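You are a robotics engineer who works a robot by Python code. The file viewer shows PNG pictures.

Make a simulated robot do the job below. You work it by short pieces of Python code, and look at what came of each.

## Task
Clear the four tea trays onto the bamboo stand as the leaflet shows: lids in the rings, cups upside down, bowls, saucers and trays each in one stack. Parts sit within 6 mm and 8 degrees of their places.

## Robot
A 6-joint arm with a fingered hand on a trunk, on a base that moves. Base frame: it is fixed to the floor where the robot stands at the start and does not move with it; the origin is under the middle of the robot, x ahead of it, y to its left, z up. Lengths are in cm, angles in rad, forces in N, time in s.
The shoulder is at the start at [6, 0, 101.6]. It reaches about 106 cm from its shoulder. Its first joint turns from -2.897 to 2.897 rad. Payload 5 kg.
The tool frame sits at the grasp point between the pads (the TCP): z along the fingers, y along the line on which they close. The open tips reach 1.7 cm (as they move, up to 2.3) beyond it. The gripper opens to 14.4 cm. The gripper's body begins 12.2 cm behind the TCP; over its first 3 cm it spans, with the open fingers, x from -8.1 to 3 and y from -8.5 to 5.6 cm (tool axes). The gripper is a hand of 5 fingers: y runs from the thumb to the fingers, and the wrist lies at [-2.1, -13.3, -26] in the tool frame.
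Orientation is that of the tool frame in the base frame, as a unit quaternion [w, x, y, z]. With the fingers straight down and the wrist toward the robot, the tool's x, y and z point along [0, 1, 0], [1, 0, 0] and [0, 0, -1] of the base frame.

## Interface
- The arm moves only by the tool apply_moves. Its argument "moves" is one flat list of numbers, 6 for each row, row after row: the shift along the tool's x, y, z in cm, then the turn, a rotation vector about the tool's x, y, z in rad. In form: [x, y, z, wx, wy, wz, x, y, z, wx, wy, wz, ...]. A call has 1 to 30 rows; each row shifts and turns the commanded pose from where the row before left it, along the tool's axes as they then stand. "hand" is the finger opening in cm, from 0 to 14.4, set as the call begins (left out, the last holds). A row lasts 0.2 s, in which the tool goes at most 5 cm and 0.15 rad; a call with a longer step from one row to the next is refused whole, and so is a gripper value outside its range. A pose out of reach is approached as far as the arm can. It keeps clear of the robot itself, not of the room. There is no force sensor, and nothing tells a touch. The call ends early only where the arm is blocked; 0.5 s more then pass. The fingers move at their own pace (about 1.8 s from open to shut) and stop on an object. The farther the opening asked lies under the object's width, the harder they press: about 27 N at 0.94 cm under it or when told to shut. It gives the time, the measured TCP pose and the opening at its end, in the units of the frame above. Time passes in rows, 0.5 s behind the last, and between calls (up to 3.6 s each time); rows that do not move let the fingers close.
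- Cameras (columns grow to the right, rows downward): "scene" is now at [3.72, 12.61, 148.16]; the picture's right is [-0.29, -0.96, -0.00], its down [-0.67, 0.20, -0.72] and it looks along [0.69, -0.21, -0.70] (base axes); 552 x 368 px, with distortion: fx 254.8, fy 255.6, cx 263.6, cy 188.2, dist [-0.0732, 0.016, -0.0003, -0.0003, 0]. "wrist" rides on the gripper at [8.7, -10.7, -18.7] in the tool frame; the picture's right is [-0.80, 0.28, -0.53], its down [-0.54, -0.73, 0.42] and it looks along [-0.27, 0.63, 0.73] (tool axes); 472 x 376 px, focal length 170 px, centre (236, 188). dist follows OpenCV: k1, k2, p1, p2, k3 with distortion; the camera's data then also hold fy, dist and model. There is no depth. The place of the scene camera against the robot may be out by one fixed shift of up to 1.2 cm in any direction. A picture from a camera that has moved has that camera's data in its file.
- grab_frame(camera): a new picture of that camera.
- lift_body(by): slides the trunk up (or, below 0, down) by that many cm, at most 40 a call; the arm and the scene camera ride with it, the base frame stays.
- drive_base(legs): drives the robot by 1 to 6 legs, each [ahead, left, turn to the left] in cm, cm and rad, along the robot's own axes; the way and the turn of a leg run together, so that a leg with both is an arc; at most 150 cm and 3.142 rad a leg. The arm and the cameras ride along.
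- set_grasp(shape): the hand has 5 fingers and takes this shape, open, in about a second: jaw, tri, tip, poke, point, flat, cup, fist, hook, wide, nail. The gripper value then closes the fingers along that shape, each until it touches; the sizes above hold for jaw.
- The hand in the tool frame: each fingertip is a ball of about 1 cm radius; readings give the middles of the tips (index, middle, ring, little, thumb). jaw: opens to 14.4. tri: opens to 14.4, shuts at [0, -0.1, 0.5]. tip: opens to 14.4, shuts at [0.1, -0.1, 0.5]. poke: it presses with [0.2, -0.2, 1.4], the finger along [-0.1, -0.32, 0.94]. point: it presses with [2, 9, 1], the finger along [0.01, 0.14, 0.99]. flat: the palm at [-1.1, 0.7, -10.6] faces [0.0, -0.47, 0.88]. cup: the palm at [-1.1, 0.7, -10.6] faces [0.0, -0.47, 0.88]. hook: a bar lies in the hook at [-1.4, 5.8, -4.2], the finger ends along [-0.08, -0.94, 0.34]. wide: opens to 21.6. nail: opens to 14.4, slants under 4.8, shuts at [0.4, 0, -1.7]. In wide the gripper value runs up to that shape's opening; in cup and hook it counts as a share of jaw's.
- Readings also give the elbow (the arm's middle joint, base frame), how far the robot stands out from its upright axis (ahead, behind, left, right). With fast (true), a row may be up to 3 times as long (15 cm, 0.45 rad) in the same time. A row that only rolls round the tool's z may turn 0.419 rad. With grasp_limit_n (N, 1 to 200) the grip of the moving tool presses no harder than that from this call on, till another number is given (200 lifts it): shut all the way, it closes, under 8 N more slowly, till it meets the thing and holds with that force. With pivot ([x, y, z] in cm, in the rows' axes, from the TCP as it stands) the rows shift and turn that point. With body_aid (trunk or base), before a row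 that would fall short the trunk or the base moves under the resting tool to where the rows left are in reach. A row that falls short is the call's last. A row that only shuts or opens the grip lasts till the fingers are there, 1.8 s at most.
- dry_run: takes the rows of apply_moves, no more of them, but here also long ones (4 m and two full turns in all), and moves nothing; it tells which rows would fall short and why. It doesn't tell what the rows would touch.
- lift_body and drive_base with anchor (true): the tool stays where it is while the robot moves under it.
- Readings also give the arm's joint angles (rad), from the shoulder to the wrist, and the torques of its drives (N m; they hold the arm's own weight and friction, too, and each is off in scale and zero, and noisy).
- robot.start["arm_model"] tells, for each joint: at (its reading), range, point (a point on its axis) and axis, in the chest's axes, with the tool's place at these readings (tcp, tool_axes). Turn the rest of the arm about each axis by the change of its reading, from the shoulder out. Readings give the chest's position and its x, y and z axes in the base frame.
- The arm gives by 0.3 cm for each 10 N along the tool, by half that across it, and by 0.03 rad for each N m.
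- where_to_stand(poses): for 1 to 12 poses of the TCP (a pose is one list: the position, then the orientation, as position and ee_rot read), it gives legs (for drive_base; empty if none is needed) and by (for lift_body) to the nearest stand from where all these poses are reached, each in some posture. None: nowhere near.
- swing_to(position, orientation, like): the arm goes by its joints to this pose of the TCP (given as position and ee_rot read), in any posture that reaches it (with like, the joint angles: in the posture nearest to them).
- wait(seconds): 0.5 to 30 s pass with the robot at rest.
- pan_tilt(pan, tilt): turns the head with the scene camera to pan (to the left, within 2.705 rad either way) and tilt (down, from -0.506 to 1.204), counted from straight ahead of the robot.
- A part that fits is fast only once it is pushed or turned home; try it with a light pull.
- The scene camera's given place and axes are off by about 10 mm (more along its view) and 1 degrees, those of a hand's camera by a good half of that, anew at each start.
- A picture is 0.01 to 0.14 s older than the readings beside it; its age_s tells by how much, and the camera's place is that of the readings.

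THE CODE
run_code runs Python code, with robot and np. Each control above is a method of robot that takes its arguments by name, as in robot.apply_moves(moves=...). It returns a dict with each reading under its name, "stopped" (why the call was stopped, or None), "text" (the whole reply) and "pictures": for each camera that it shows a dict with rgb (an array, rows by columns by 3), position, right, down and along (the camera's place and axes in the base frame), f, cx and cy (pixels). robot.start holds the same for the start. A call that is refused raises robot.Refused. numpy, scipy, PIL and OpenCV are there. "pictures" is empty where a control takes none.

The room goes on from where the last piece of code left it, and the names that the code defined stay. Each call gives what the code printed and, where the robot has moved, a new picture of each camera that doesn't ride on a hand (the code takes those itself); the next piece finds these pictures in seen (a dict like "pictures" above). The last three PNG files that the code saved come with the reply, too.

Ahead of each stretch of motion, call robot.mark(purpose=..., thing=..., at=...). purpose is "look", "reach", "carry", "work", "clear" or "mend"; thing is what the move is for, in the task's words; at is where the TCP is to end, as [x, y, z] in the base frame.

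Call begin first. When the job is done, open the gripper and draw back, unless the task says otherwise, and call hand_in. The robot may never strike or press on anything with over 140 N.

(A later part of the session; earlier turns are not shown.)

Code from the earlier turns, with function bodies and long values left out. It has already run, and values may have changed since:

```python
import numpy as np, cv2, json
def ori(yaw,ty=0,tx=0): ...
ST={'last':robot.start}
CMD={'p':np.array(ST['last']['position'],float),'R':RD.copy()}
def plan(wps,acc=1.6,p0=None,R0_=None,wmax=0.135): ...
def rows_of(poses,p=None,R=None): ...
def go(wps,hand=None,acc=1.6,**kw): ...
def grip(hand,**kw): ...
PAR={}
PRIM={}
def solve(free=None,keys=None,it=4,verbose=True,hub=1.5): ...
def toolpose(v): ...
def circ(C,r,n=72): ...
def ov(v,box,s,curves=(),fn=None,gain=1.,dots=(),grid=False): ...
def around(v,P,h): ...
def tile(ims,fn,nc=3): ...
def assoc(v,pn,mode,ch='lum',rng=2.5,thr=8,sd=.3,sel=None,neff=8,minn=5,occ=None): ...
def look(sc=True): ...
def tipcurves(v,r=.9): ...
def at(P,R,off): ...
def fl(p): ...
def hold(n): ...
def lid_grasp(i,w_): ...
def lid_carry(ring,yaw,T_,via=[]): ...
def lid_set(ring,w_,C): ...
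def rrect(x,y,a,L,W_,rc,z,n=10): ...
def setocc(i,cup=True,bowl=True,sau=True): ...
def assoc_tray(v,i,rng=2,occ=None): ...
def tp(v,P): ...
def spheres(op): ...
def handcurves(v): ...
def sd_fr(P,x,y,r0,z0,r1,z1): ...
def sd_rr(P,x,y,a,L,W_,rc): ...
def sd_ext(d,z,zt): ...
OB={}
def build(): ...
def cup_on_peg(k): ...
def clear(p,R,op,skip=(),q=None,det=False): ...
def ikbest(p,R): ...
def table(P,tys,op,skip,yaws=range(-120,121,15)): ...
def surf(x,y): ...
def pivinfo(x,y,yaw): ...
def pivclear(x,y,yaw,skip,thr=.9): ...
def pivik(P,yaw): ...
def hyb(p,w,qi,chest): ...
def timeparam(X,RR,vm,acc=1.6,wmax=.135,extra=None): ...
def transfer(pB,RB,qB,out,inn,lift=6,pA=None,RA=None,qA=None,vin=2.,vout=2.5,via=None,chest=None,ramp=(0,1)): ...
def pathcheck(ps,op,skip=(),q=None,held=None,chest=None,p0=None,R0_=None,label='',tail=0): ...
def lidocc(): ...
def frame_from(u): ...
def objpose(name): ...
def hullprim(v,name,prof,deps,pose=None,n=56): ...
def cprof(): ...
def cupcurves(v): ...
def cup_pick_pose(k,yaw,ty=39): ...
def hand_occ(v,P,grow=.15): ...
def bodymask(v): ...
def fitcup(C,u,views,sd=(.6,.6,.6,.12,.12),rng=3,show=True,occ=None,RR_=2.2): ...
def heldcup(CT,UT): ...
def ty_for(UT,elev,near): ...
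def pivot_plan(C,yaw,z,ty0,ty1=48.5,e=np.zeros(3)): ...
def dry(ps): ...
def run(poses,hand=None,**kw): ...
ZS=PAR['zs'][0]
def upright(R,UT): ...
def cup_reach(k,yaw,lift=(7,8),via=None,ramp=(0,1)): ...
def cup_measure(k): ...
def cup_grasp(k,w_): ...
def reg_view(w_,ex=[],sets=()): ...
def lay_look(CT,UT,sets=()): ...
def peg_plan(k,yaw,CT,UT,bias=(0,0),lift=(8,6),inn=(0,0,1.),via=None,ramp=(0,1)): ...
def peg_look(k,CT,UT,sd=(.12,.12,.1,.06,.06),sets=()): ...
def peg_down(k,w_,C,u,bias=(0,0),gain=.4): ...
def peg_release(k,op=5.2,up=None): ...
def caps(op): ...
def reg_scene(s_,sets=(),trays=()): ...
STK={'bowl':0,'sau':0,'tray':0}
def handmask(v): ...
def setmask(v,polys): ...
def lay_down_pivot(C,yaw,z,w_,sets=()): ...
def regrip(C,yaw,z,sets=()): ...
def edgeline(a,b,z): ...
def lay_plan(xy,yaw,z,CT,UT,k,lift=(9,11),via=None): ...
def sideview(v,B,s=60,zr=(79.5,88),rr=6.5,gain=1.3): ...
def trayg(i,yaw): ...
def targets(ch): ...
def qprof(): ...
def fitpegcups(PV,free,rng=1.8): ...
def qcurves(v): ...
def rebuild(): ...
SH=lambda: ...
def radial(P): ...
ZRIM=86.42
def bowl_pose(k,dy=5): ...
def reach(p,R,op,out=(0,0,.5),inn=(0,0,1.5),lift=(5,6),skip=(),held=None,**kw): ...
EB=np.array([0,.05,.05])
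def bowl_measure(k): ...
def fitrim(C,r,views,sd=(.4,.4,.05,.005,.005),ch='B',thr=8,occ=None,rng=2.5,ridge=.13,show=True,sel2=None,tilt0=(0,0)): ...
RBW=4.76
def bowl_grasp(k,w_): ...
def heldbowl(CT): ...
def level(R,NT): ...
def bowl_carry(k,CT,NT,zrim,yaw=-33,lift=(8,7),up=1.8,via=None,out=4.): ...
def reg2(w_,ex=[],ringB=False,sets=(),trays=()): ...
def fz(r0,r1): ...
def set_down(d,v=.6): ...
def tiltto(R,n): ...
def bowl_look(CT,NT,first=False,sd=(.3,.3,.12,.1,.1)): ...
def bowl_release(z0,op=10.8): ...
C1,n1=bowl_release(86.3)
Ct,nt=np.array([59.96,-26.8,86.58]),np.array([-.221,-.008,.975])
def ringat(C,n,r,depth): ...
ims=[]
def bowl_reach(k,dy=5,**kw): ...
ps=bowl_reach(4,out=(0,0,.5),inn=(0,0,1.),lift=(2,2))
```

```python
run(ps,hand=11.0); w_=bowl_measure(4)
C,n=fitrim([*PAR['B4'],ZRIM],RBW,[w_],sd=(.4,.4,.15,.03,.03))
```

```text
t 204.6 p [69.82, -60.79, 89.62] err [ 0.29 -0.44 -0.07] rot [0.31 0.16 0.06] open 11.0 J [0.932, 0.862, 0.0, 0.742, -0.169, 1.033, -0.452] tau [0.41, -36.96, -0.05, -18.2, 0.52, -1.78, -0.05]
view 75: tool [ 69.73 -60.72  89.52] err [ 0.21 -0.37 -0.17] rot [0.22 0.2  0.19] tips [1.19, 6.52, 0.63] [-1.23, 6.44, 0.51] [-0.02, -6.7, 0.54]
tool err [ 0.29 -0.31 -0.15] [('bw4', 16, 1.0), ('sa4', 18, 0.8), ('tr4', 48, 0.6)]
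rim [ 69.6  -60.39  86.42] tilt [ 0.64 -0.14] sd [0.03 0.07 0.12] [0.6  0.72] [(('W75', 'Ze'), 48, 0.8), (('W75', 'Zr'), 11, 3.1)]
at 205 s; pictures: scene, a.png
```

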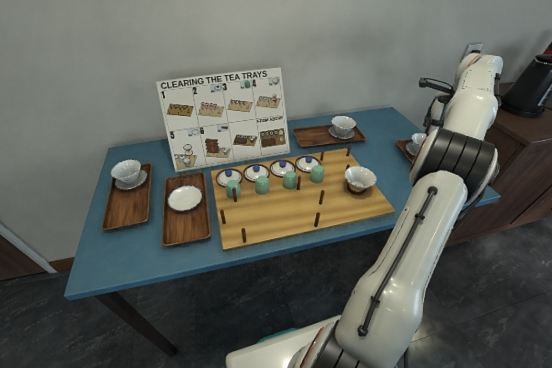

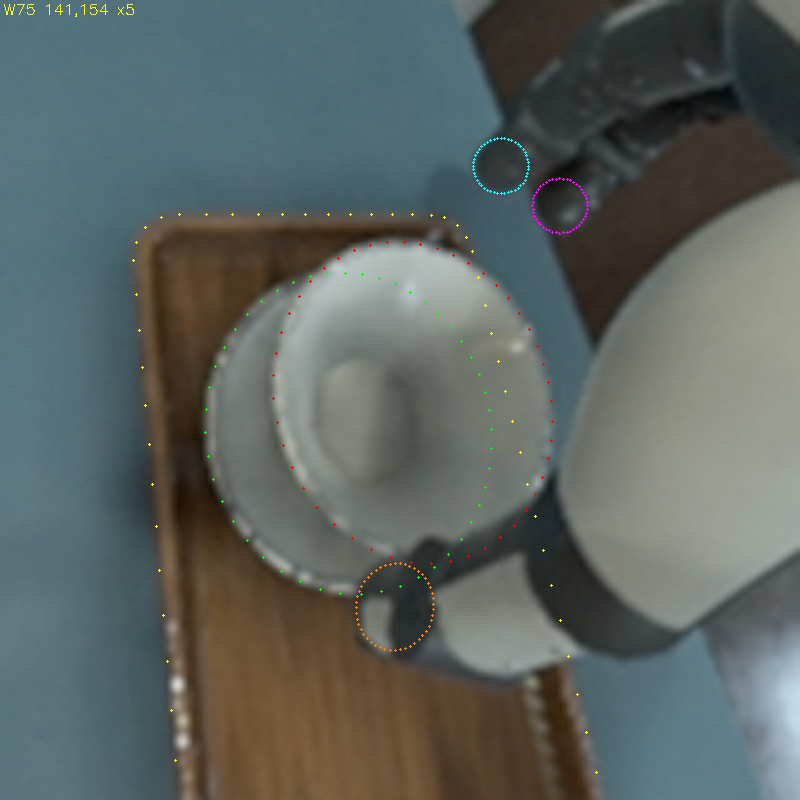

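```python
CT0=np.array([-.02,.1,.17])
def reg_set(w2,k,C):
    for it in range(2):
        assoc(w2,f'sa{k}','down','B',2,thr=8,occ=[(*C[:2],5.2,86.3,86.5)]); assoc_tray(w2,k,2,occ=setocc(k,cup=False)); solve(free=['v'+w2],it=2,verbose=False)
    return toolpose(w2)
def bowl_grasp(k,w_,lag=.05):
    C,_=fitrim([*PAR[f'B{k}'],ZRIM],RBW,[w_],ridge=None); p_,R_=toolpose(w_)
    d=at(C,R_,CT0)-p_-[0,0,lag]
    go([(CMD['p']+d*[1,1,.5],None,1,1.4),(CMD['p']+d,None,0,1.)])
    w2,s2=look(sc=False); p_,R_=reg_set(w2,k,C); C2,n=fitrim(C,RBW,[w2],sd=(.3,.3,.05,.005,.005),ridge=None)
    d=at(C2,R_,CT0)-p_; print('left to go',d)
    if np.linalg.norm(d[:2])>.3 or abs(d[2])>.17: go([(CMD['p']+d,None,0,1.)])
    r=grip(7.0,grasp_limit_n=5); assert 8.1<r['opening']<9.5
    w2,s2=look(); p_,R_=reg_set(w2,k,C)
    C,n=fitrim(C,RBW,[w2],sd=(.3,.3,.06,.025,.025),ridge=None); CT,NT=R_.T@(C-p_),R_.T@n; print('in tool',CT,NT)
    tile([ov(w2,around(w2,C,60),6,[PRIM['Ze'][1](0)]+tipcurves(w2),gain=1.3,dots=ST['dots'][w2]),ov(s2,around(s2,C,30),12,[PRIM['Ze'][1](0)]+tipcurves(s2),gain=1.2)],'a.png')
    return CT,NT
CT,NT=bowl_grasp(4,w_)
```

```text
rim [ 69.6 -60.4  86.4] tilt [0.16 0.03] sd [0.02 0.03 0.04] [0.24 0.27] [(('W75', 'Ze'), 48, 0.9)]
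t 206.3 p [69.45, -60.0, 86.57] err [ 0.2  0.  -0.1] rot [0.25 0.01 0.06] open 11.0 J [0.93, 0.819, 0.0, 0.892, -0.122, 0.906, -0.428] tau [-0.35, -37.36, -0.01, -19.02, 0.35, -1.77, -0.02]
view 76: tool [ 69.37 -60.01  86.51] err [ 0.12 -0.   -0.16] rot [0.14 0.05 0.23] tips [1.19, 6.52, 0.63] [-1.23, 6.44, 0.51] [-0.02, -6.7, 0.54]
rim [ 69.61 -60.43  86.39] tilt [ 0.08 -0.03] sd [0.02 0.03 0.04] [0.25 0.26] [(('W76', 'Ze'), 44, 0.9)]
left to go [ 0.15 -0.39  0.06]
t 206.9 p [69.37, -60.37, 86.7] err [-0.03  0.02 -0.03] rot [0.25 0.01 0.06] open 11.0 J [0.934, 0.834, 0.0, 0.862, -0.127, 0.925, -0.435] tau [-0.16, -37.31, 0.02, -18.22, 0.55, -1.86, -0.01]
t 208.2 p [69.38, -60.36, 86.66] err [-0.02  0.03 -0.07] rot [0.25 0.01 0.06] open 8.57 J [0.934, 0.833, 0.0, 0.864, -0.126, 0.922, -0.433] tau [0.23, -37.69, -0.11, -18.57, 0.51, -1.96, -0.04]
view 77: tool [ 69.47 -60.29  86.62] err [ 0.06  0.1  -0.11] rot [0.16 0.05 0.16] tips [1.13, 5.12, 0.62] [-1.17, 5.2, 0.55] [0.0, -5.53, 0.43]
rim [ 69.54 -60.29  86.4 ] tilt [-0.02 -0.88] sd [0.03 0.05 0.06] [0.75 0.79] [(('W77', 'Ze'), 31, 0.6)]
in tool [0.05 0.05 0.24] [-0.01  0.   -1.  ]
at 208 s; pictures: scene, a.png
```

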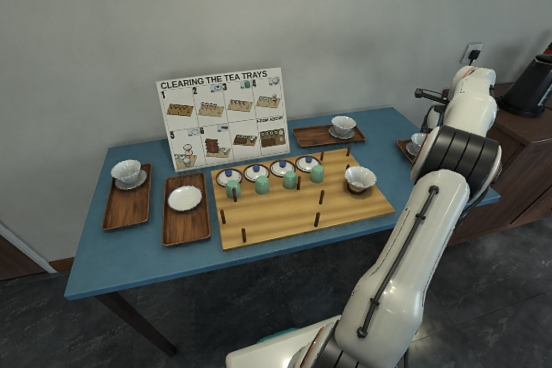

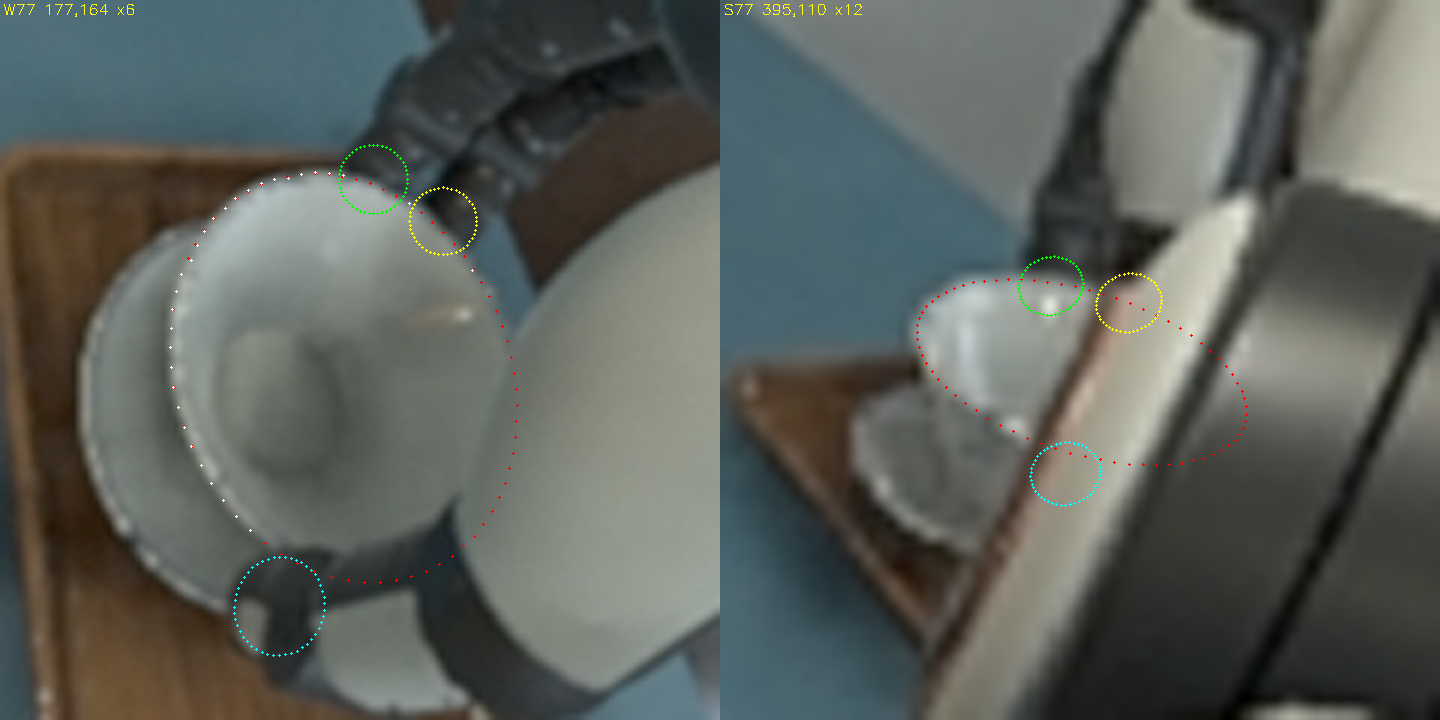

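```python
def bowl_carry(k,CT,NT,Cs,zrim,yaw=-33,lift=(5,4),up=.8,via=None,out=3.,inn=4.):
    OB.pop(f'bowl{k}',None); R=level(ori(yaw,0,-1),NT); p=at([*Cs[:2],zrim],R,CT)
    print('end clear',clear(p,R,9.6,det=True))
    robot.mark(purpose='carry',thing=f'bowl of tray {k} into the stack',at=fl(p))
    ps=reach(p+[0,0,up]-[.07,.05,.03],R,8.5,out=(0,0,out),inn=(0,0,inn),lift=lift,held=heldbowl(CT),skip=[f'sau{k}','stackB'],via=via)
    H=heldbowl(CT); H=np.r_[H,[[*(CT+[1.7*np.cos(a),1.7*np.sin(a),4.6]),.4] for a in np.arange(0,6.28,.52)]]
    print([(round(float(np.linalg.norm(pp[:2]-p[:2])),1),round(float((OB['stackB'](H[:,:3]@RR.T+pp)-H[:,3]).min()),1)) for pp,RR in ps[-12:]])
    return ps,p
NT=np.array([-.005,0,-1.]); CT=np.array([.03,.07,.22])
ps,pT=bowl_carry(4,CT,NT,[59.99,-26.85],87.7)
print(np.array([p for p,R in ps]).round(1))
```

```text
end clear [(0.48, 'stackB', 'thumbtip'), (2.08, 'sC', 'indextip'), (5.05, 'stand', 'thumbtip')]
 rows 14 ik 0.0 dq [0.04 0.13 0.17 0.02 0.06 0.01] J4max 2.08 J6 0.57 1.0 J7 -0.45 -0.37 
    clear [(2.81, 'sC', 'indextip', 13), (4.39, 'tray4', 'middletip', 0), (11.82, 'rB', 'thumbtip', 8), (12.03, 'stand', 'thumbtip', 7)] held (3.74, 'rB', 11)
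[(32.3, 23.3), (28.3, 19.7), (24.1, 16.1), (19.9, 12.6), (15.7, 9.2), (11.4, 5.8), (7.2, 3.2), (3.1, 2.1), (0.3, 1.1), (0.1, -0.8), (0.1, -2.6), (0.1, -3.5)]
[[ 69.4 -60.4  87.7]
 [ 69.4 -60.4  90. ]
 [ 68.7 -57.9  92. ]
 [ 67.6 -54.   93.1]
 [ 66.4 -50.   93.9]
 [ 65.3 -46.   94.4]
 [ 64.1 -41.9  94.7]
 [ 63.  -37.9  94.8]
 [ 61.8 -33.8  94.7]
 [ 60.7 -29.8  94.3]
 [ 59.9 -27.1  93.3]
 [ 59.8 -26.9  91.4]
 [ 59.8 -26.9  89.5]
 [ 59.8 -26.9  88.7]]
at 208 s; pictures: none, as the robot has not moved
```

```python
run(ps); w_,C,n=bowl_look(CT,NT)
```

```text
t 212.0 p [59.95, -26.79, 88.8] err [0.1  0.1  0.11] rot [ 0.18  0.2  -0.03] open 8.56 J [0.691, -0.07, 0.0, 2.077, -0.007, 0.578, -0.363] tau [0.13, -17.49, -0.05, -18.2, 0.46, -1.99, -0.08]
view 78: tool [ 59.78 -26.75  88.73] err [-0.06  0.14  0.04] rot [ 0.17  0.02 -0.05] tips [1.32, 5.2, 0.61] [-1.17, 5.2, 0.55] [0.0, -5.53, 0.43]
registered [ 59.88 -26.76  88.74] err [0.03 0.13 0.05] [('sA', 1.0), ('eFR', 0.8), ('eBR', 0.7), ('eFL', 0.7), ('r2o', 1.2), ('Q3', 1.6), ('r3o', 1.8), ('Q4', 1.5), ('r4o', 1.2)]
pred [ 59.95 -26.77  88.52] [-0. -0.  1.]
rim [ 59.96 -26.77  88.53] tilt [-1.58  1.9 ] sd [0.05 0.07 0.12] [1.6  1.11] [(('W78', 'Ze'), 28, 0.6)]
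in tool [0.03 0.07 0.22] [ 0.04  0.01 -1.  ] rim - ring [-0.02 -0.08] foot - ring [-0.18 -0.22]
at 212 s; pictures: scene, a.png
```

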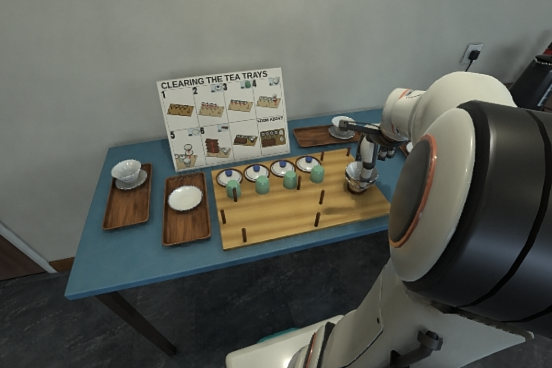

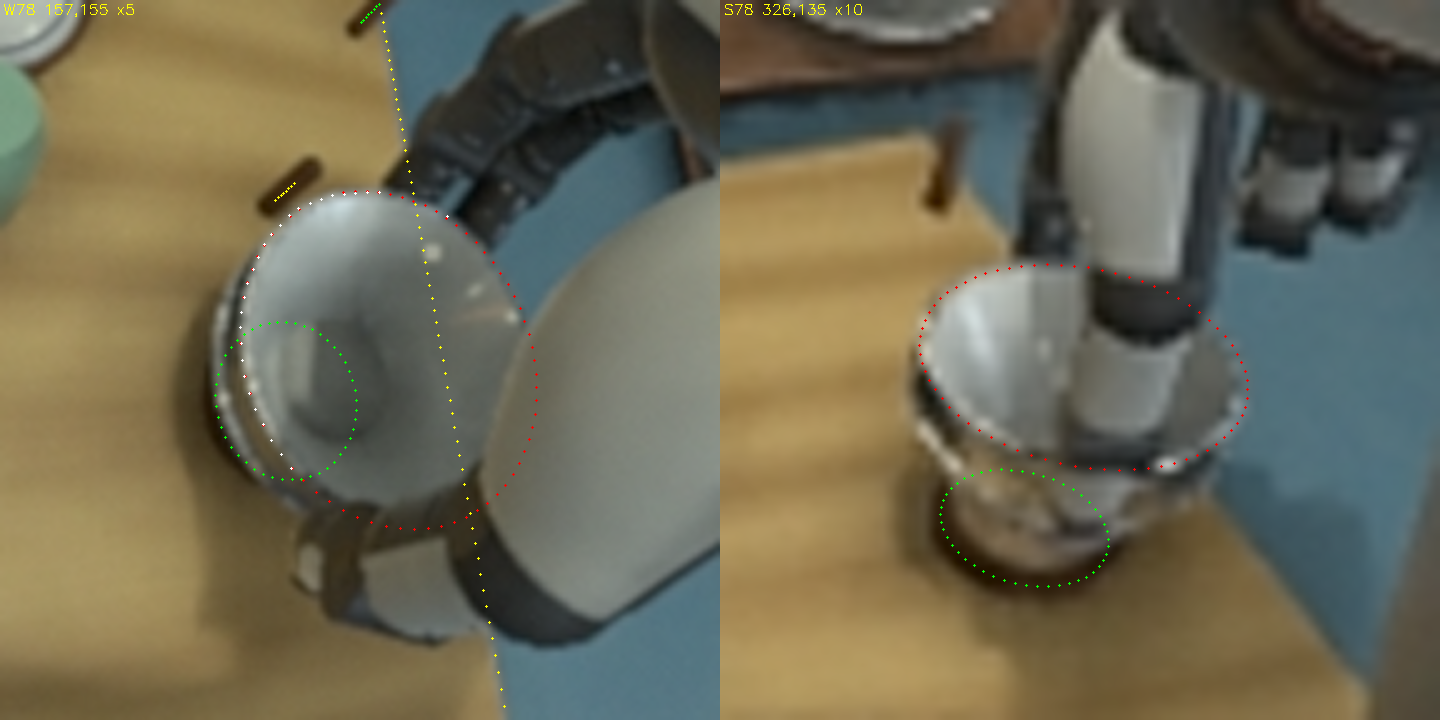

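```python
go([(CMD['p']+[.02,-.03,-.7],None,0,.5)])
w0=w_; w_,C,n=bowl_look(CT,NT)
def wdiff(a,b,box=(180,170,290,280),s=5):
    A=ov(a,box,s,gain=1.2).astype(float);B=ov(b,box,s,gain=1.2).astype(float)
    return [A.astype(np.uint8),B.astype(np.uint8),np.clip(128+3*(B-A),0,255).astype(np.uint8)]
tile(wdiff(w0,w_),'b.png')
```

```text
t 212.7 p [60.02, -26.94, 88.02] err [ 0.15 -0.02  0.03] rot [ 0.23  0.1  -0.03] open 8.56 J [0.691, -0.059, 0.0, 2.084, 0.003, 0.557, -0.363] tau [0.42, -18.2, -0.06, -17.69, 0.5, -1.98, -0.06]
view 79: tool [ 59.96 -26.82  87.99] err [ 0.1   0.09 -0.  ] rot [0.3  0.05 0.03] tips [1.32, 5.2, 0.61] [-1.17, 5.2, 0.55] [0.0, -5.53, 0.43]
registered [ 59.99 -26.85  88.  ] err [0.12 0.07 0.01] [('sA', 1.0), ('eFR', 0.8), ('eBR', 0.5), ('eFL', 0.7), ('r2o', 1.2), ('Q3', 1.7), ('r3o', 2.2), ('Q4', 1.2), ('r4o', 1.3)]
pred [ 60.06 -26.86  87.78] [ 0. -0.  1.]
rim [ 60.04 -26.86  87.78] tilt [-0.79  0.55] sd [0.05 0.07 0.12] [1.55 1.1 ] [(('W79', 'Ze'), 28, 0.8)]
in tool [0.02 0.05 0.22] [ 0.02 -0.   -1.  ] rim - ring [ 0.06 -0.17] foot - ring [ 0.02 -0.24]
at 213 s; pictures: scene, a.png, b.png
```

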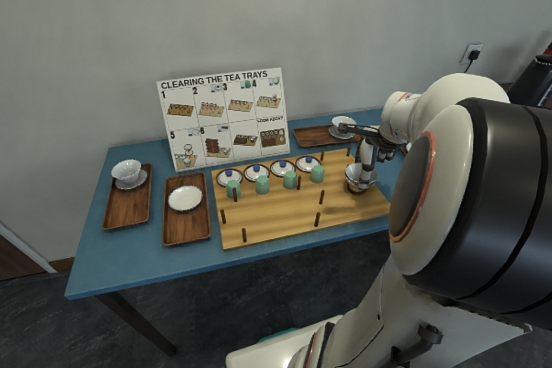

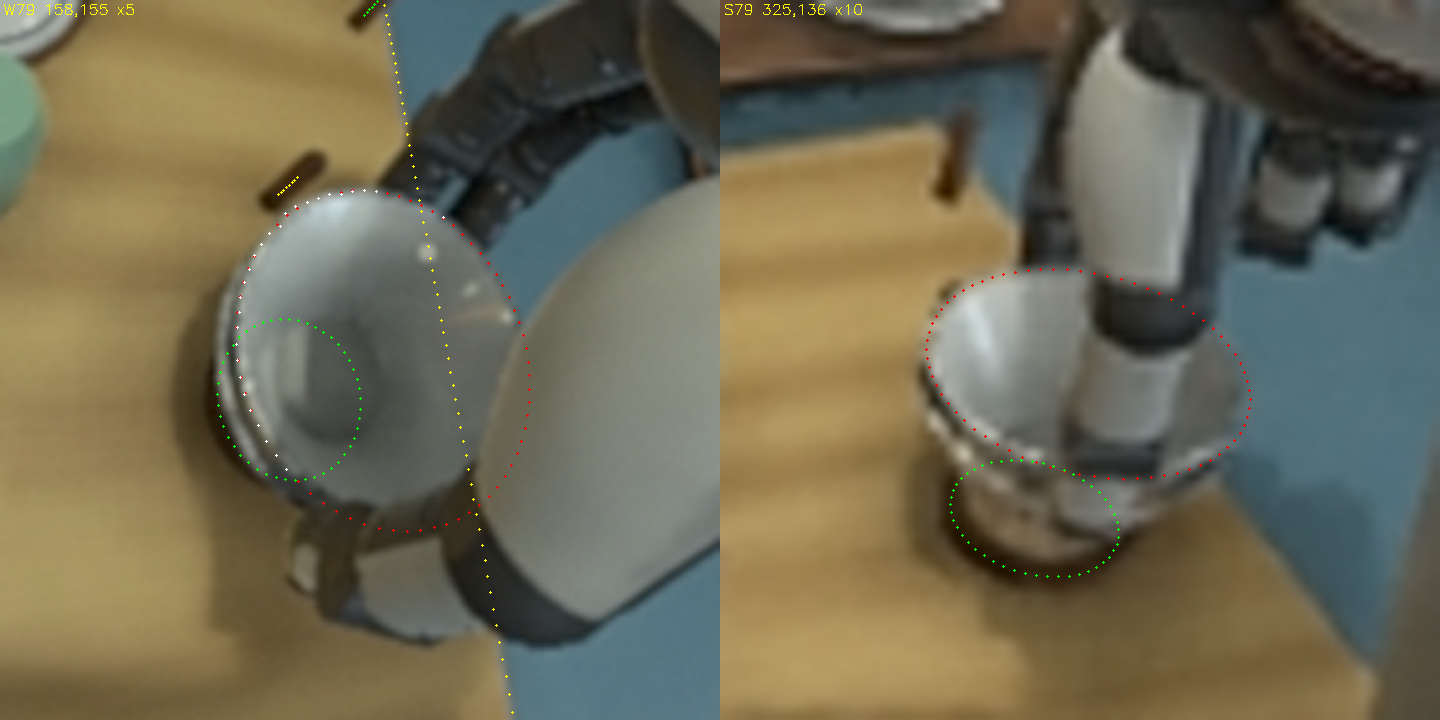

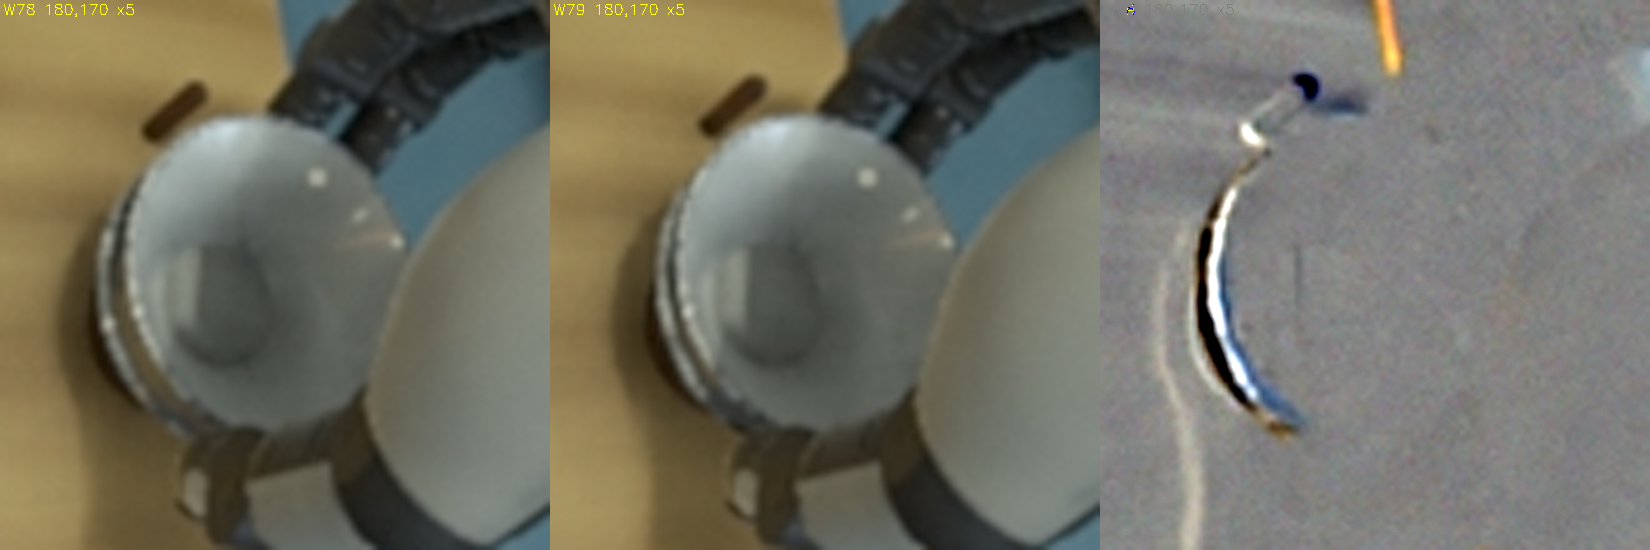

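```python
go([(CMD['p']+[-.03,0,-.28],None,0,.5)])
w0=w_; w_,C,n=bowl_look(CT,NT)
tile(wdiff(w0,w_),'b.png')
```

```text
t 213.4 p [59.97, -26.96, 87.77] err [ 0.13 -0.04  0.06] rot [ 0.19 -0.06 -0.03] open 8.32 J [0.691, -0.058, 0.0, 2.089, 0.007, 0.55, -0.363] tau [-0.04, -17.25, -0.06, -18.04, 0.36, -1.87, -0.04]
view 80: tool [ 60.01 -26.86  87.71] err [0.18 0.06 0.  ] rot [ 0.2  -0.04 -0.01] tips [1.2, 5.12, 0.55] [-1.25, 4.99, 0.52] [0.03, -5.46, 0.39]
registered [ 59.94 -26.84  87.8 ] err [0.11 0.07 0.09] [('sA', 0.8), ('eFR', 0.8), ('eBR', 0.7), ('eFL', 0.5), ('r2o', 1.2), ('Q3', 1.8), ('r3o', 2.1), ('Q4', 1.3), ('r4o', 1.3)]
pred [ 60.02 -26.85  87.58] [-0. -0.  1.]
rim [ 60.32 -26.91  87.61] tilt [-0.69 -5.06] sd [0.05 0.08 0.12] [1.62 1.19] [(('W80', 'Ze'), 28, 1.0)]
in tool [0.15 0.35 0.18] [-0.04 -0.08 -1.  ] rim - ring [ 0.35 -0.22] foot - ring [ 0.78 -0.28]
at 213 s; pictures: scene, a.png, b.png
```

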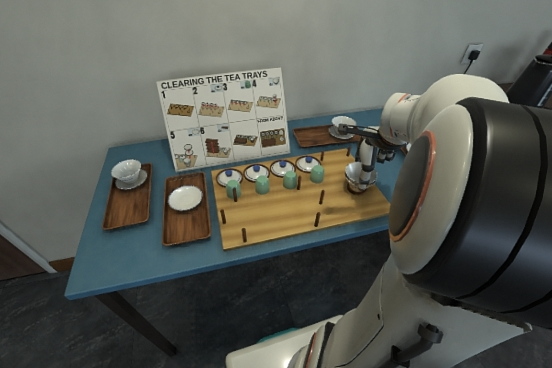

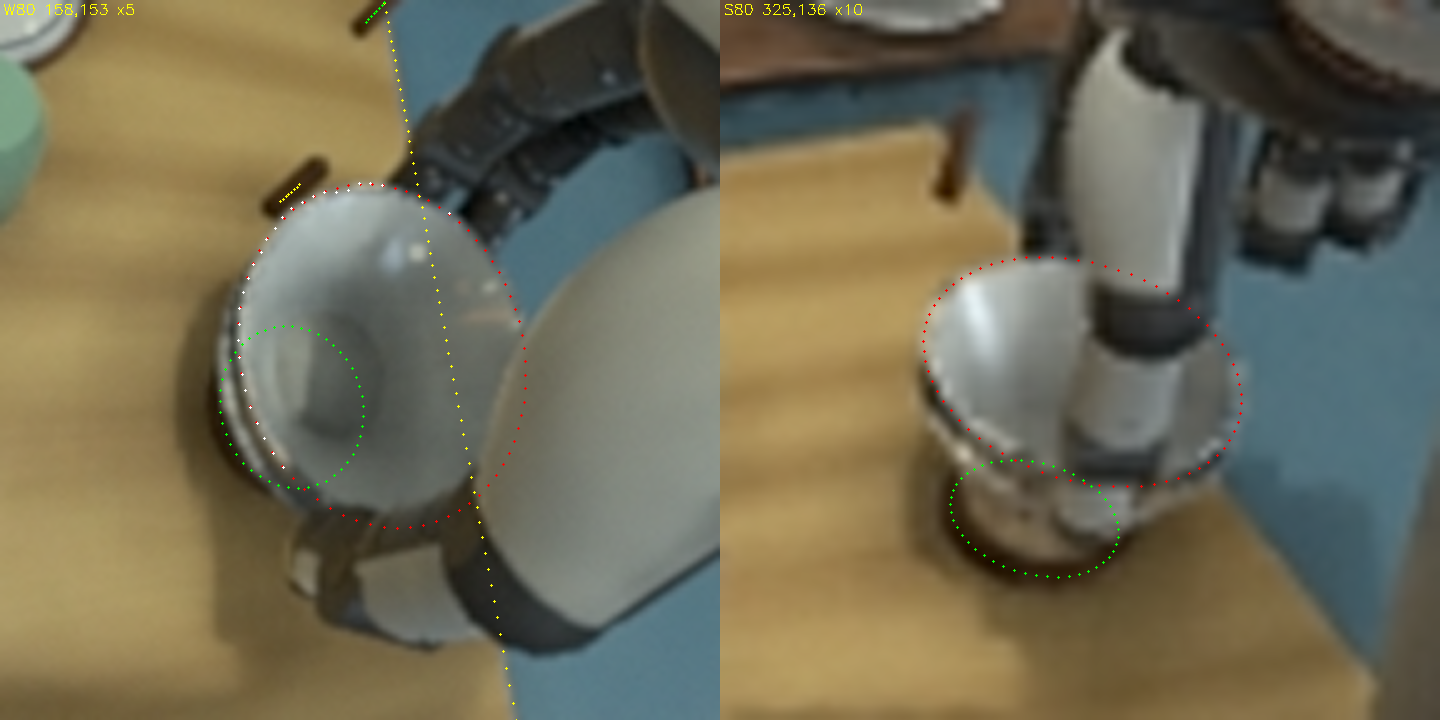

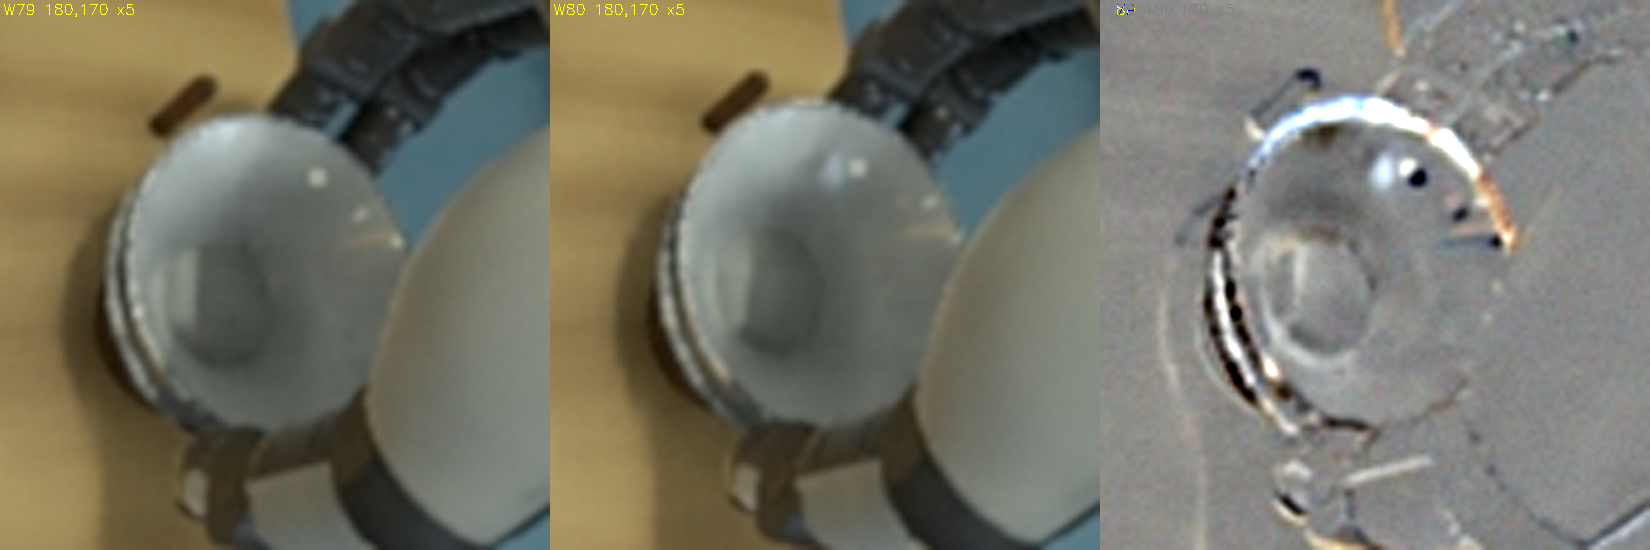

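```python
C2,n2=bowl_release(87.7)
```

```text
t 215.9 p [60.0, -26.79, 91.15] err [0.16 0.13 0.24] rot [ 0.19 -0.06 -0.03] open 10.8 J [0.691, -0.087, 0.0, 2.037, -0.037, 0.642, -0.367] tau [0.83, -17.97, 0.17, -17.99, 0.45, -1.83, -0.09]
view 81: tool [ 59.87 -26.96  90.97] err [ 0.03 -0.04  0.06] rot [ 0.2  -0.09 -0.06] tips [1.2, 6.42, 0.59] [-1.19, 6.36, 0.49] [0.1, -6.51, 0.39]
registered [ 59.96 -26.88  90.93] err [0.12 0.04 0.02] [('sA', 0.7), ('eFR', 0.7), ('eBR', 0.4), ('eFL', 0.7), ('r2o', 1.5), ('Q3', 1.8), ('r3o', 1.8), ('Q4', 1.5), ('r4o', 1.1)]
rim [ 60.25 -26.9   87.64] tilt [-0.18 -0.16] sd [0.03 0.03 0.07] [0.83 0.61] [(('W81', 'Ze'), 40, 0.9), (('S81', 'Ze'), 40, 0.7)]
off [ 0.28 -0.21]
at 216 s; pictures: scene, a.png
```

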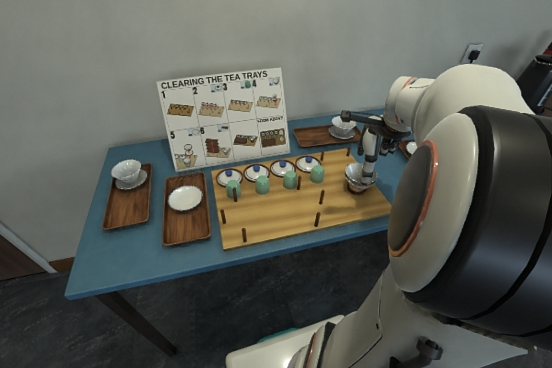

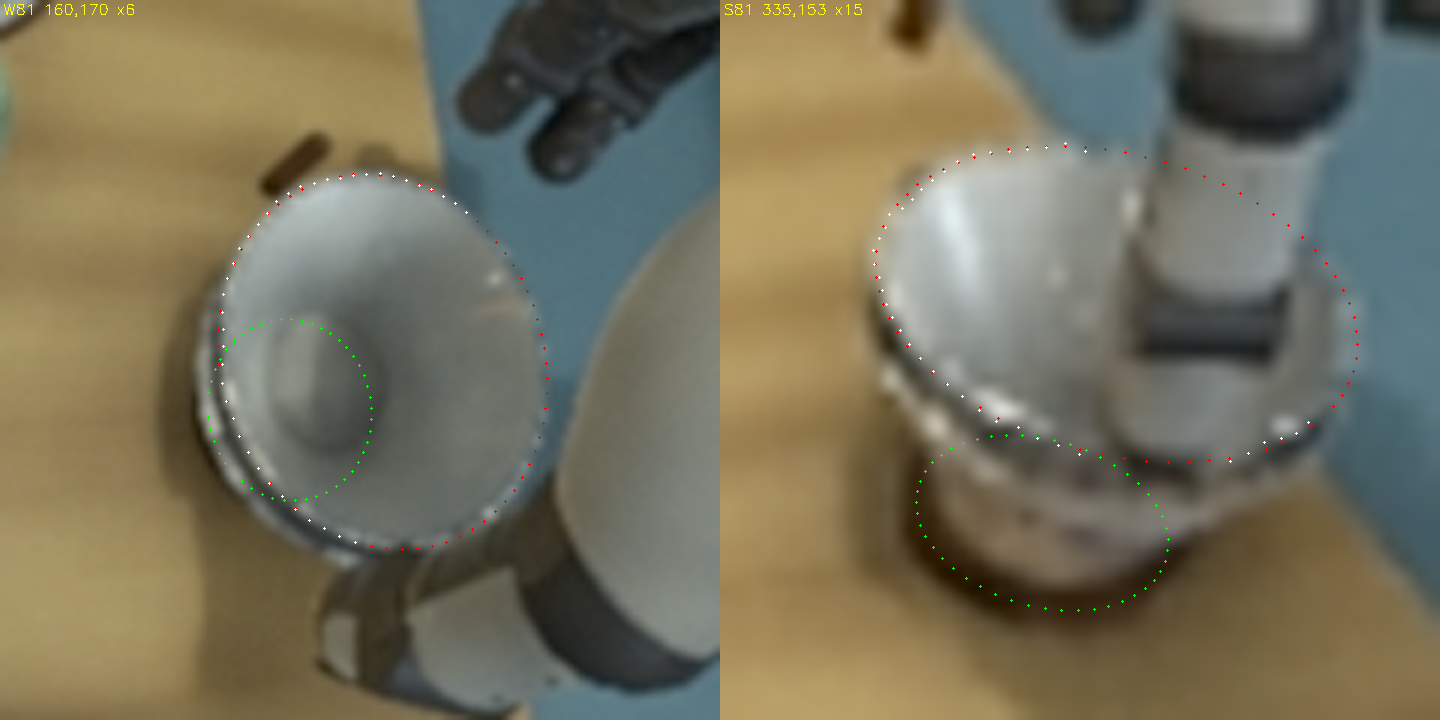

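```python
PITCHB=1.28
ps=bowl_reach(3,out=(0,0,.5),inn=(0,0,1.),lift=(2,2))
print(np.array([p for p,R in ps]).round(1)); print(robot.dry_run(moves=rows_of(ps))['text'])
```

```text
end [(2.99, 'sau3', 'thumbtip'), (3.07, 'tray3', 'thumbtip'), (4.72, 'stand', 'thumbtip')]
 rows 11 ik 0.0 dq [0.02 0.13 0.19 0.02 0.05 0.01] J4max 2.04 J6 0.64 1.07 J7 -0.46 -0.37 
    clear [(2.22, 'bowl3', 'thumbtip', 10), (2.51, 'stackB', 'thumbtip', 0)] held 
[[ 60.1 -27.   91.7]
 [ 62.2 -27.8  92.2]
 [ 65.6 -29.1  92.5]
 [ 69.5 -30.5  92.6]
 [ 73.4 -32.   92.6]
 [ 77.2 -33.4  92.5]
 [ 81.1 -34.9  92.3]
 [ 85.  -36.3  91.9]
 [ 88.1 -37.5  91.4]
 [ 89.6 -38.   90.5]
 [ 89.6 -38.   89.7]]
every row is in reach
fingertips at the last pose, as now bent (base frame): [[95.9, -39.7, 89.3], [94.9, -41.8, 89.4], [87.1, -40.7, 97.5], [86.2, -42.1, 98.5], [83.7, -35.3, 89.2]]
at 216 s; pictures: scene
```

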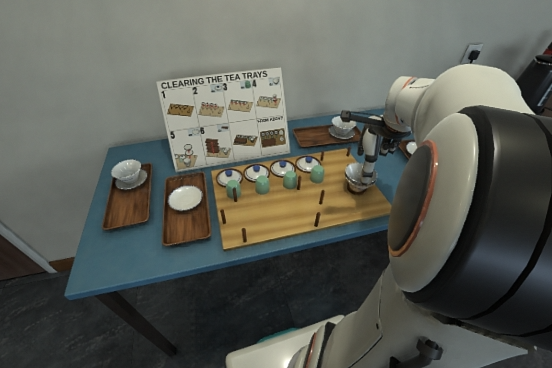

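```python
run(ps,hand=11.0); w_=bowl_measure(3)
C,n=fitrim([*PAR['B3'],ZRIM],RBW,[w_],sd=(.4,.4,.15,.03,.03),ridge=None)
```

```text
t 219.1 p [89.66, -38.04, 89.99] err [ 0.1 -0.   0.3] rot [ 0.12 -0.11 -0.24] open 11.0 J [0.572, 0.88, 0.0, 0.702, -0.182, 1.054, -0.449] tau [0.42, -36.51, 0.09, -18.35, 0.37, -1.71, -0.13]
view 82: tool [ 89.51 -38.1   89.98] err [-0.05 -0.06  0.29] rot [ 0.18  0.01 -0.26] tips [1.28, 6.45, 0.63] [-1.17, 6.48, 0.44] [0.07, -6.64, 0.35]
tool err [0.03 0.01 0.35] [('bw3', 20, 1.0), ('sa3', 18, 1.3), ('tr3', 54, 0.6)]
rim [ 89.66 -38.04  86.4 ] tilt [0.2  0.33] sd [0.04 0.05 0.11] [0.59 0.64] [(('W82', 'Ze'), 53, 0.7)]
at 219 s; pictures: scene, a.png
```

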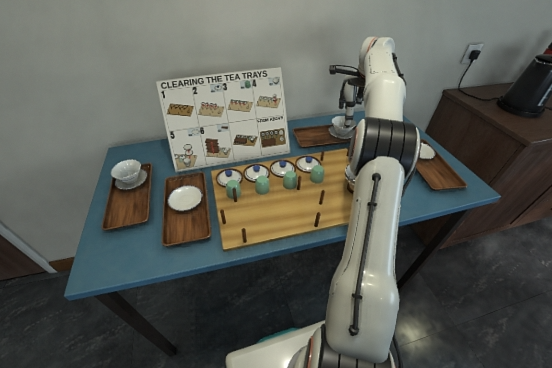

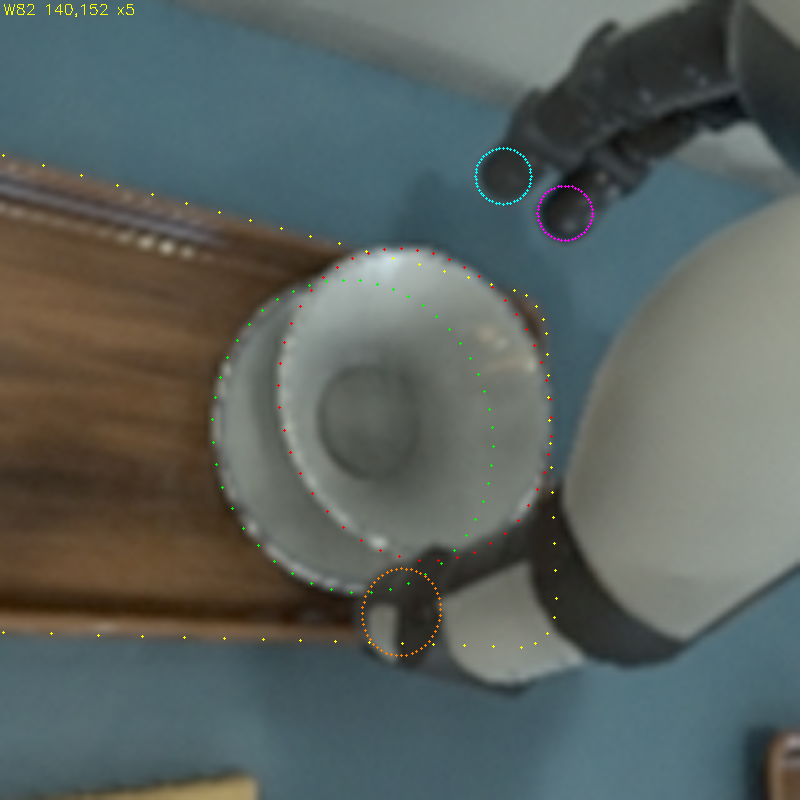

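```python
def bowl_grasp(k,w_,bias=(.07,.05,.03)):
    C,_=fitrim([*PAR[f'B{k}'],ZRIM],RBW,[w_],ridge=None); p_,R_=toolpose(w_)
    e=np.array(bias)+.3*(p_-CMD['p']-bias); d=at(C,R_,CT0)-e-CMD['p']
    go([(CMD['p']+d*[1,1,.5],None,1,1.4),(CMD['p']+d,None,0,1.)])
    w2,s2=look(sc=False); p_,R_=reg_set(w2,k,C); C2,n=fitrim(C,RBW,[w2],sd=(.3,.3,.05,.005,.005),ridge=None)
    d=at(C2,R_,CT0)-p_; print('left to go',d)
    if np.linalg.norm(d[:2])>.3 or abs(d[2])>.17: go([(CMD['p']+d*.8,None,0,1.)])
    r=grip(7.0,grasp_limit_n=5); assert 8.1<r['opening']<9.5
    w2,s2=look(); p_,R_=reg_set(w2,k,C)
    C,n=fitrim(C,RBW,[w2],sd=(.3,.3,.06,.025,.025),ridge=None); CT,NT=R_.T@(C-p_),R_.T@n; print('in tool',CT,NT)
    tile([ov(w2,around(w2,C,60),6,[PRIM['Ze'][1](0)]+tipcurves(w2),gain=1.3,dots=ST['dots'][w2]),ov(s2,around(s2,C,30),12,[PRIM['Ze'][1](0)]+tipcurves(s2),gain=1.2)],'a.png')
    return CT,NT
CT,NT=bowl_grasp(3,w_)
ps,pT=bowl_carry(3,CT,NT,[60.1,-26.8],C2[2]+PITCHB,up=.7)
```

```text
rim [ 89.65 -38.04  86.4 ] tilt [0.1  0.09] sd [0.02 0.03 0.04] [0.24 0.26] [(('W82', 'Ze'), 53, 0.8)]
t 220.3 p [89.72, -38.02, 86.6] err [ 0.21 -0.01  0.16] rot [ 0.15  0.05 -0.24] open 11.0 J [0.572, 0.874, 0.0, 0.796, -0.143, 0.951, -0.428] tau [0.08, -38.41, -0.03, -18.47, 0.52, -1.92, -0.06]
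view 83: tool [ 89.59 -38.    86.51] err [0.08 0.01 0.07] rot [ 0.09  0.05 -0.17] tips [1.28, 6.45, 0.63] [-1.17, 6.48, 0.44] [0.07, -6.64, 0.35]
rim [ 89.65 -38.02  86.37] tilt [0.07 0.13] sd [0.03 0.03 0.05] [0.25 0.26] [(('W83', 'Ze'), 42, 1.0)]
left to go [-0.09 -0.06 -0.02]
t 221.6 p [89.71, -38.01, 86.6] err [0.2  0.   0.16] rot [ 0.15  0.05 -0.3 ] open 8.62 J [0.572, 0.874, 0.0, 0.798, -0.143, 0.949, -0.426] tau [0.34, -37.85, 0.06, -18.99, 0.46, -1.89, -0.05]
view 84: tool [ 89.59 -38.    86.51] err [0.08 0.01 0.07] rot [ 0.06  0.03 -0.18] tips [1.32, 5.21, 0.6] [-1.24, 5.12, 0.43] [-0.03, -5.53, 0.37]
rim [ 89.73 -38.04  86.4 ] tilt [-0.46  1.22] sd [0.04 0.04 0.06] [0.67 0.72] [(('W84', 'Ze'), 33, 1.0)]
in tool [-0.1   0.11  0.16] [ 0.02  0.03 -1.  ]
end clear [(0.25, 'stackB', 'thumbtip'), (3.08, 'sC', 'indextip'), (6.01, 'stand', 'thumbtip')]
 rows 13 ik 0.0 dq [0.02 0.15 0.2  0.03 0.06 0.01] J4max 2.09 J6 0.56 1.03 J7 -0.45 -0.41 
    clear [(3.67, 'tray3', 'thumbtip', 0), (3.76, 'sC', 'indextip', 12), (6.94, 'sB', 'thumbtip', 3)] held (3.87, 'sB', 5)
[(31.5, 22.1), (28.9, 19.7), (24.8, 16.1), (20.6, 12.5), (16.3, 9.2), (12.0, 5.9), (7.6, 2.9), (3.4, 1.9), (0.3, 1.0), (0.1, -0.9), (0.1, -2.5), (0.1, -2.4)]
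at 222 s; pictures: scene, a.png
```

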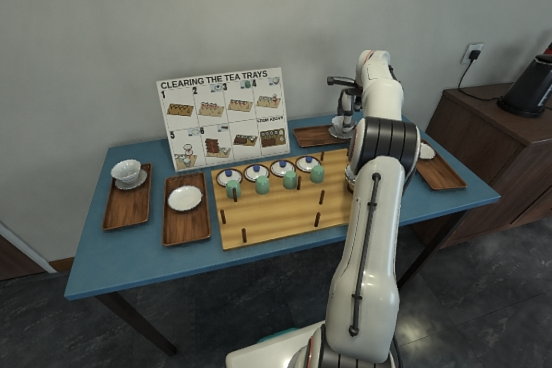

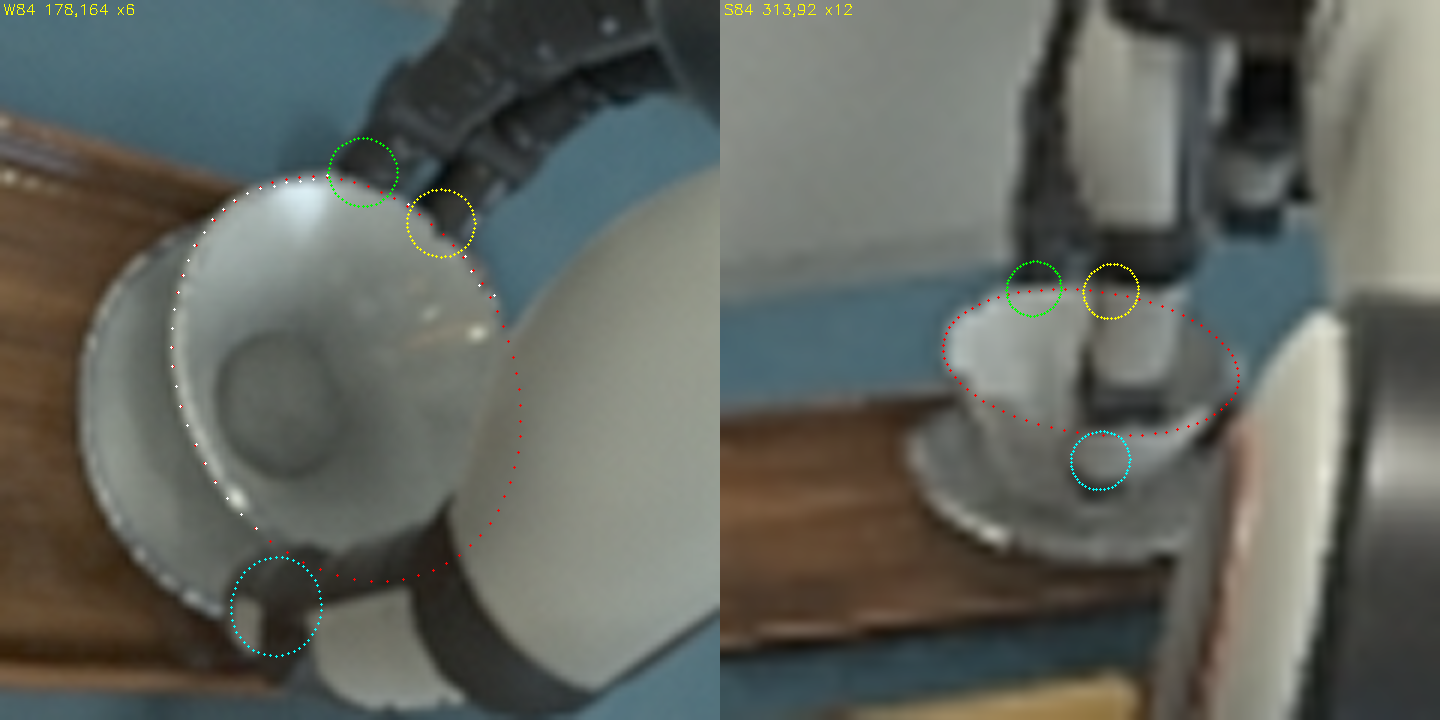

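```python
NT=np.array([.008,.02,-1.]); NT/=np.linalg.norm(NT); CT=np.array([-.06,.08,.17])
ps,pT=bowl_carry(3,CT,NT,[60.1,-26.8],C2[2]+PITCHB,up=.7)
run(ps); w_,C,n=bowl_look(CT,NT)
```

```text
end clear [(0.28, 'stackB', 'thumbtip'), (3.03, 'sC', 'indextip'), (6.1, 'stand', 'thumbtip')]
 rows 13 ik 0.0 dq [0.02 0.15 0.2  0.03 0.06 0.01] J4max 2.08 J6 0.57 1.03 J7 -0.45 -0.39 
    clear [(3.67, 'tray3', 'thumbtip', 0), (3.72, 'sC', 'indextip', 12), (6.96, 'sB', 'thumbtip', 3)] held (3.85, 'sB', 5)
[(31.5, 22.1), (28.9, 19.7), (24.8, 16.1), (20.5, 12.5), (16.3, 9.2), (12.0, 5.9), (7.6, 2.9), (3.4, 1.9), (0.3, 1.0), (0.1, -0.9), (0.1, -2.5), (0.1, -2.4)]
t 224.6 p [59.91, -26.68, 89.86] err [-0.08  0.08  0.1 ] rot [-0.03  0.02  0.39] open 8.56 J [0.696, -0.094, 0.0, 2.082, 0.026, 0.579, -0.394] tau [0.73, -17.86, 0.06, -18.3, 0.51, -1.98, -0.1]
view 85: tool [ 59.82 -26.69  89.8 ] err [-0.18  0.07  0.04] rot [-0.09  0.05  0.28] tips [1.32, 5.21, 0.6] [-1.24, 5.12, 0.43] [-0.03, -5.53, 0.37]
registered [ 59.89 -26.61  89.84] err [-0.1   0.14  0.08] [('sA', 0.8), ('eFR', 0.8), ('eBR', 0.6), ('eFL', 0.5), ('r2o', 1.4), ('Q3', 1.6), ('r3o', 1.4), ('Q4', 1.6), ('r4o', 1.1)]
pred [ 59.93 -26.71  89.67] [0. 0. 1.]
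rim [ 59.98 -26.86  89.69] tilt [-2.99  2.74] sd [0.06 0.08 0.12] [1.76 1.19] [(('W85', 'Ze'), 26, 1.5)]
in tool [-0.16  0.2   0.16] [ 0.08  0.03 -1.  ] rim - ring [ 0.   -0.16] foot - ring [-0.23 -0.42]
at 225 s; pictures: scene, a.png
```

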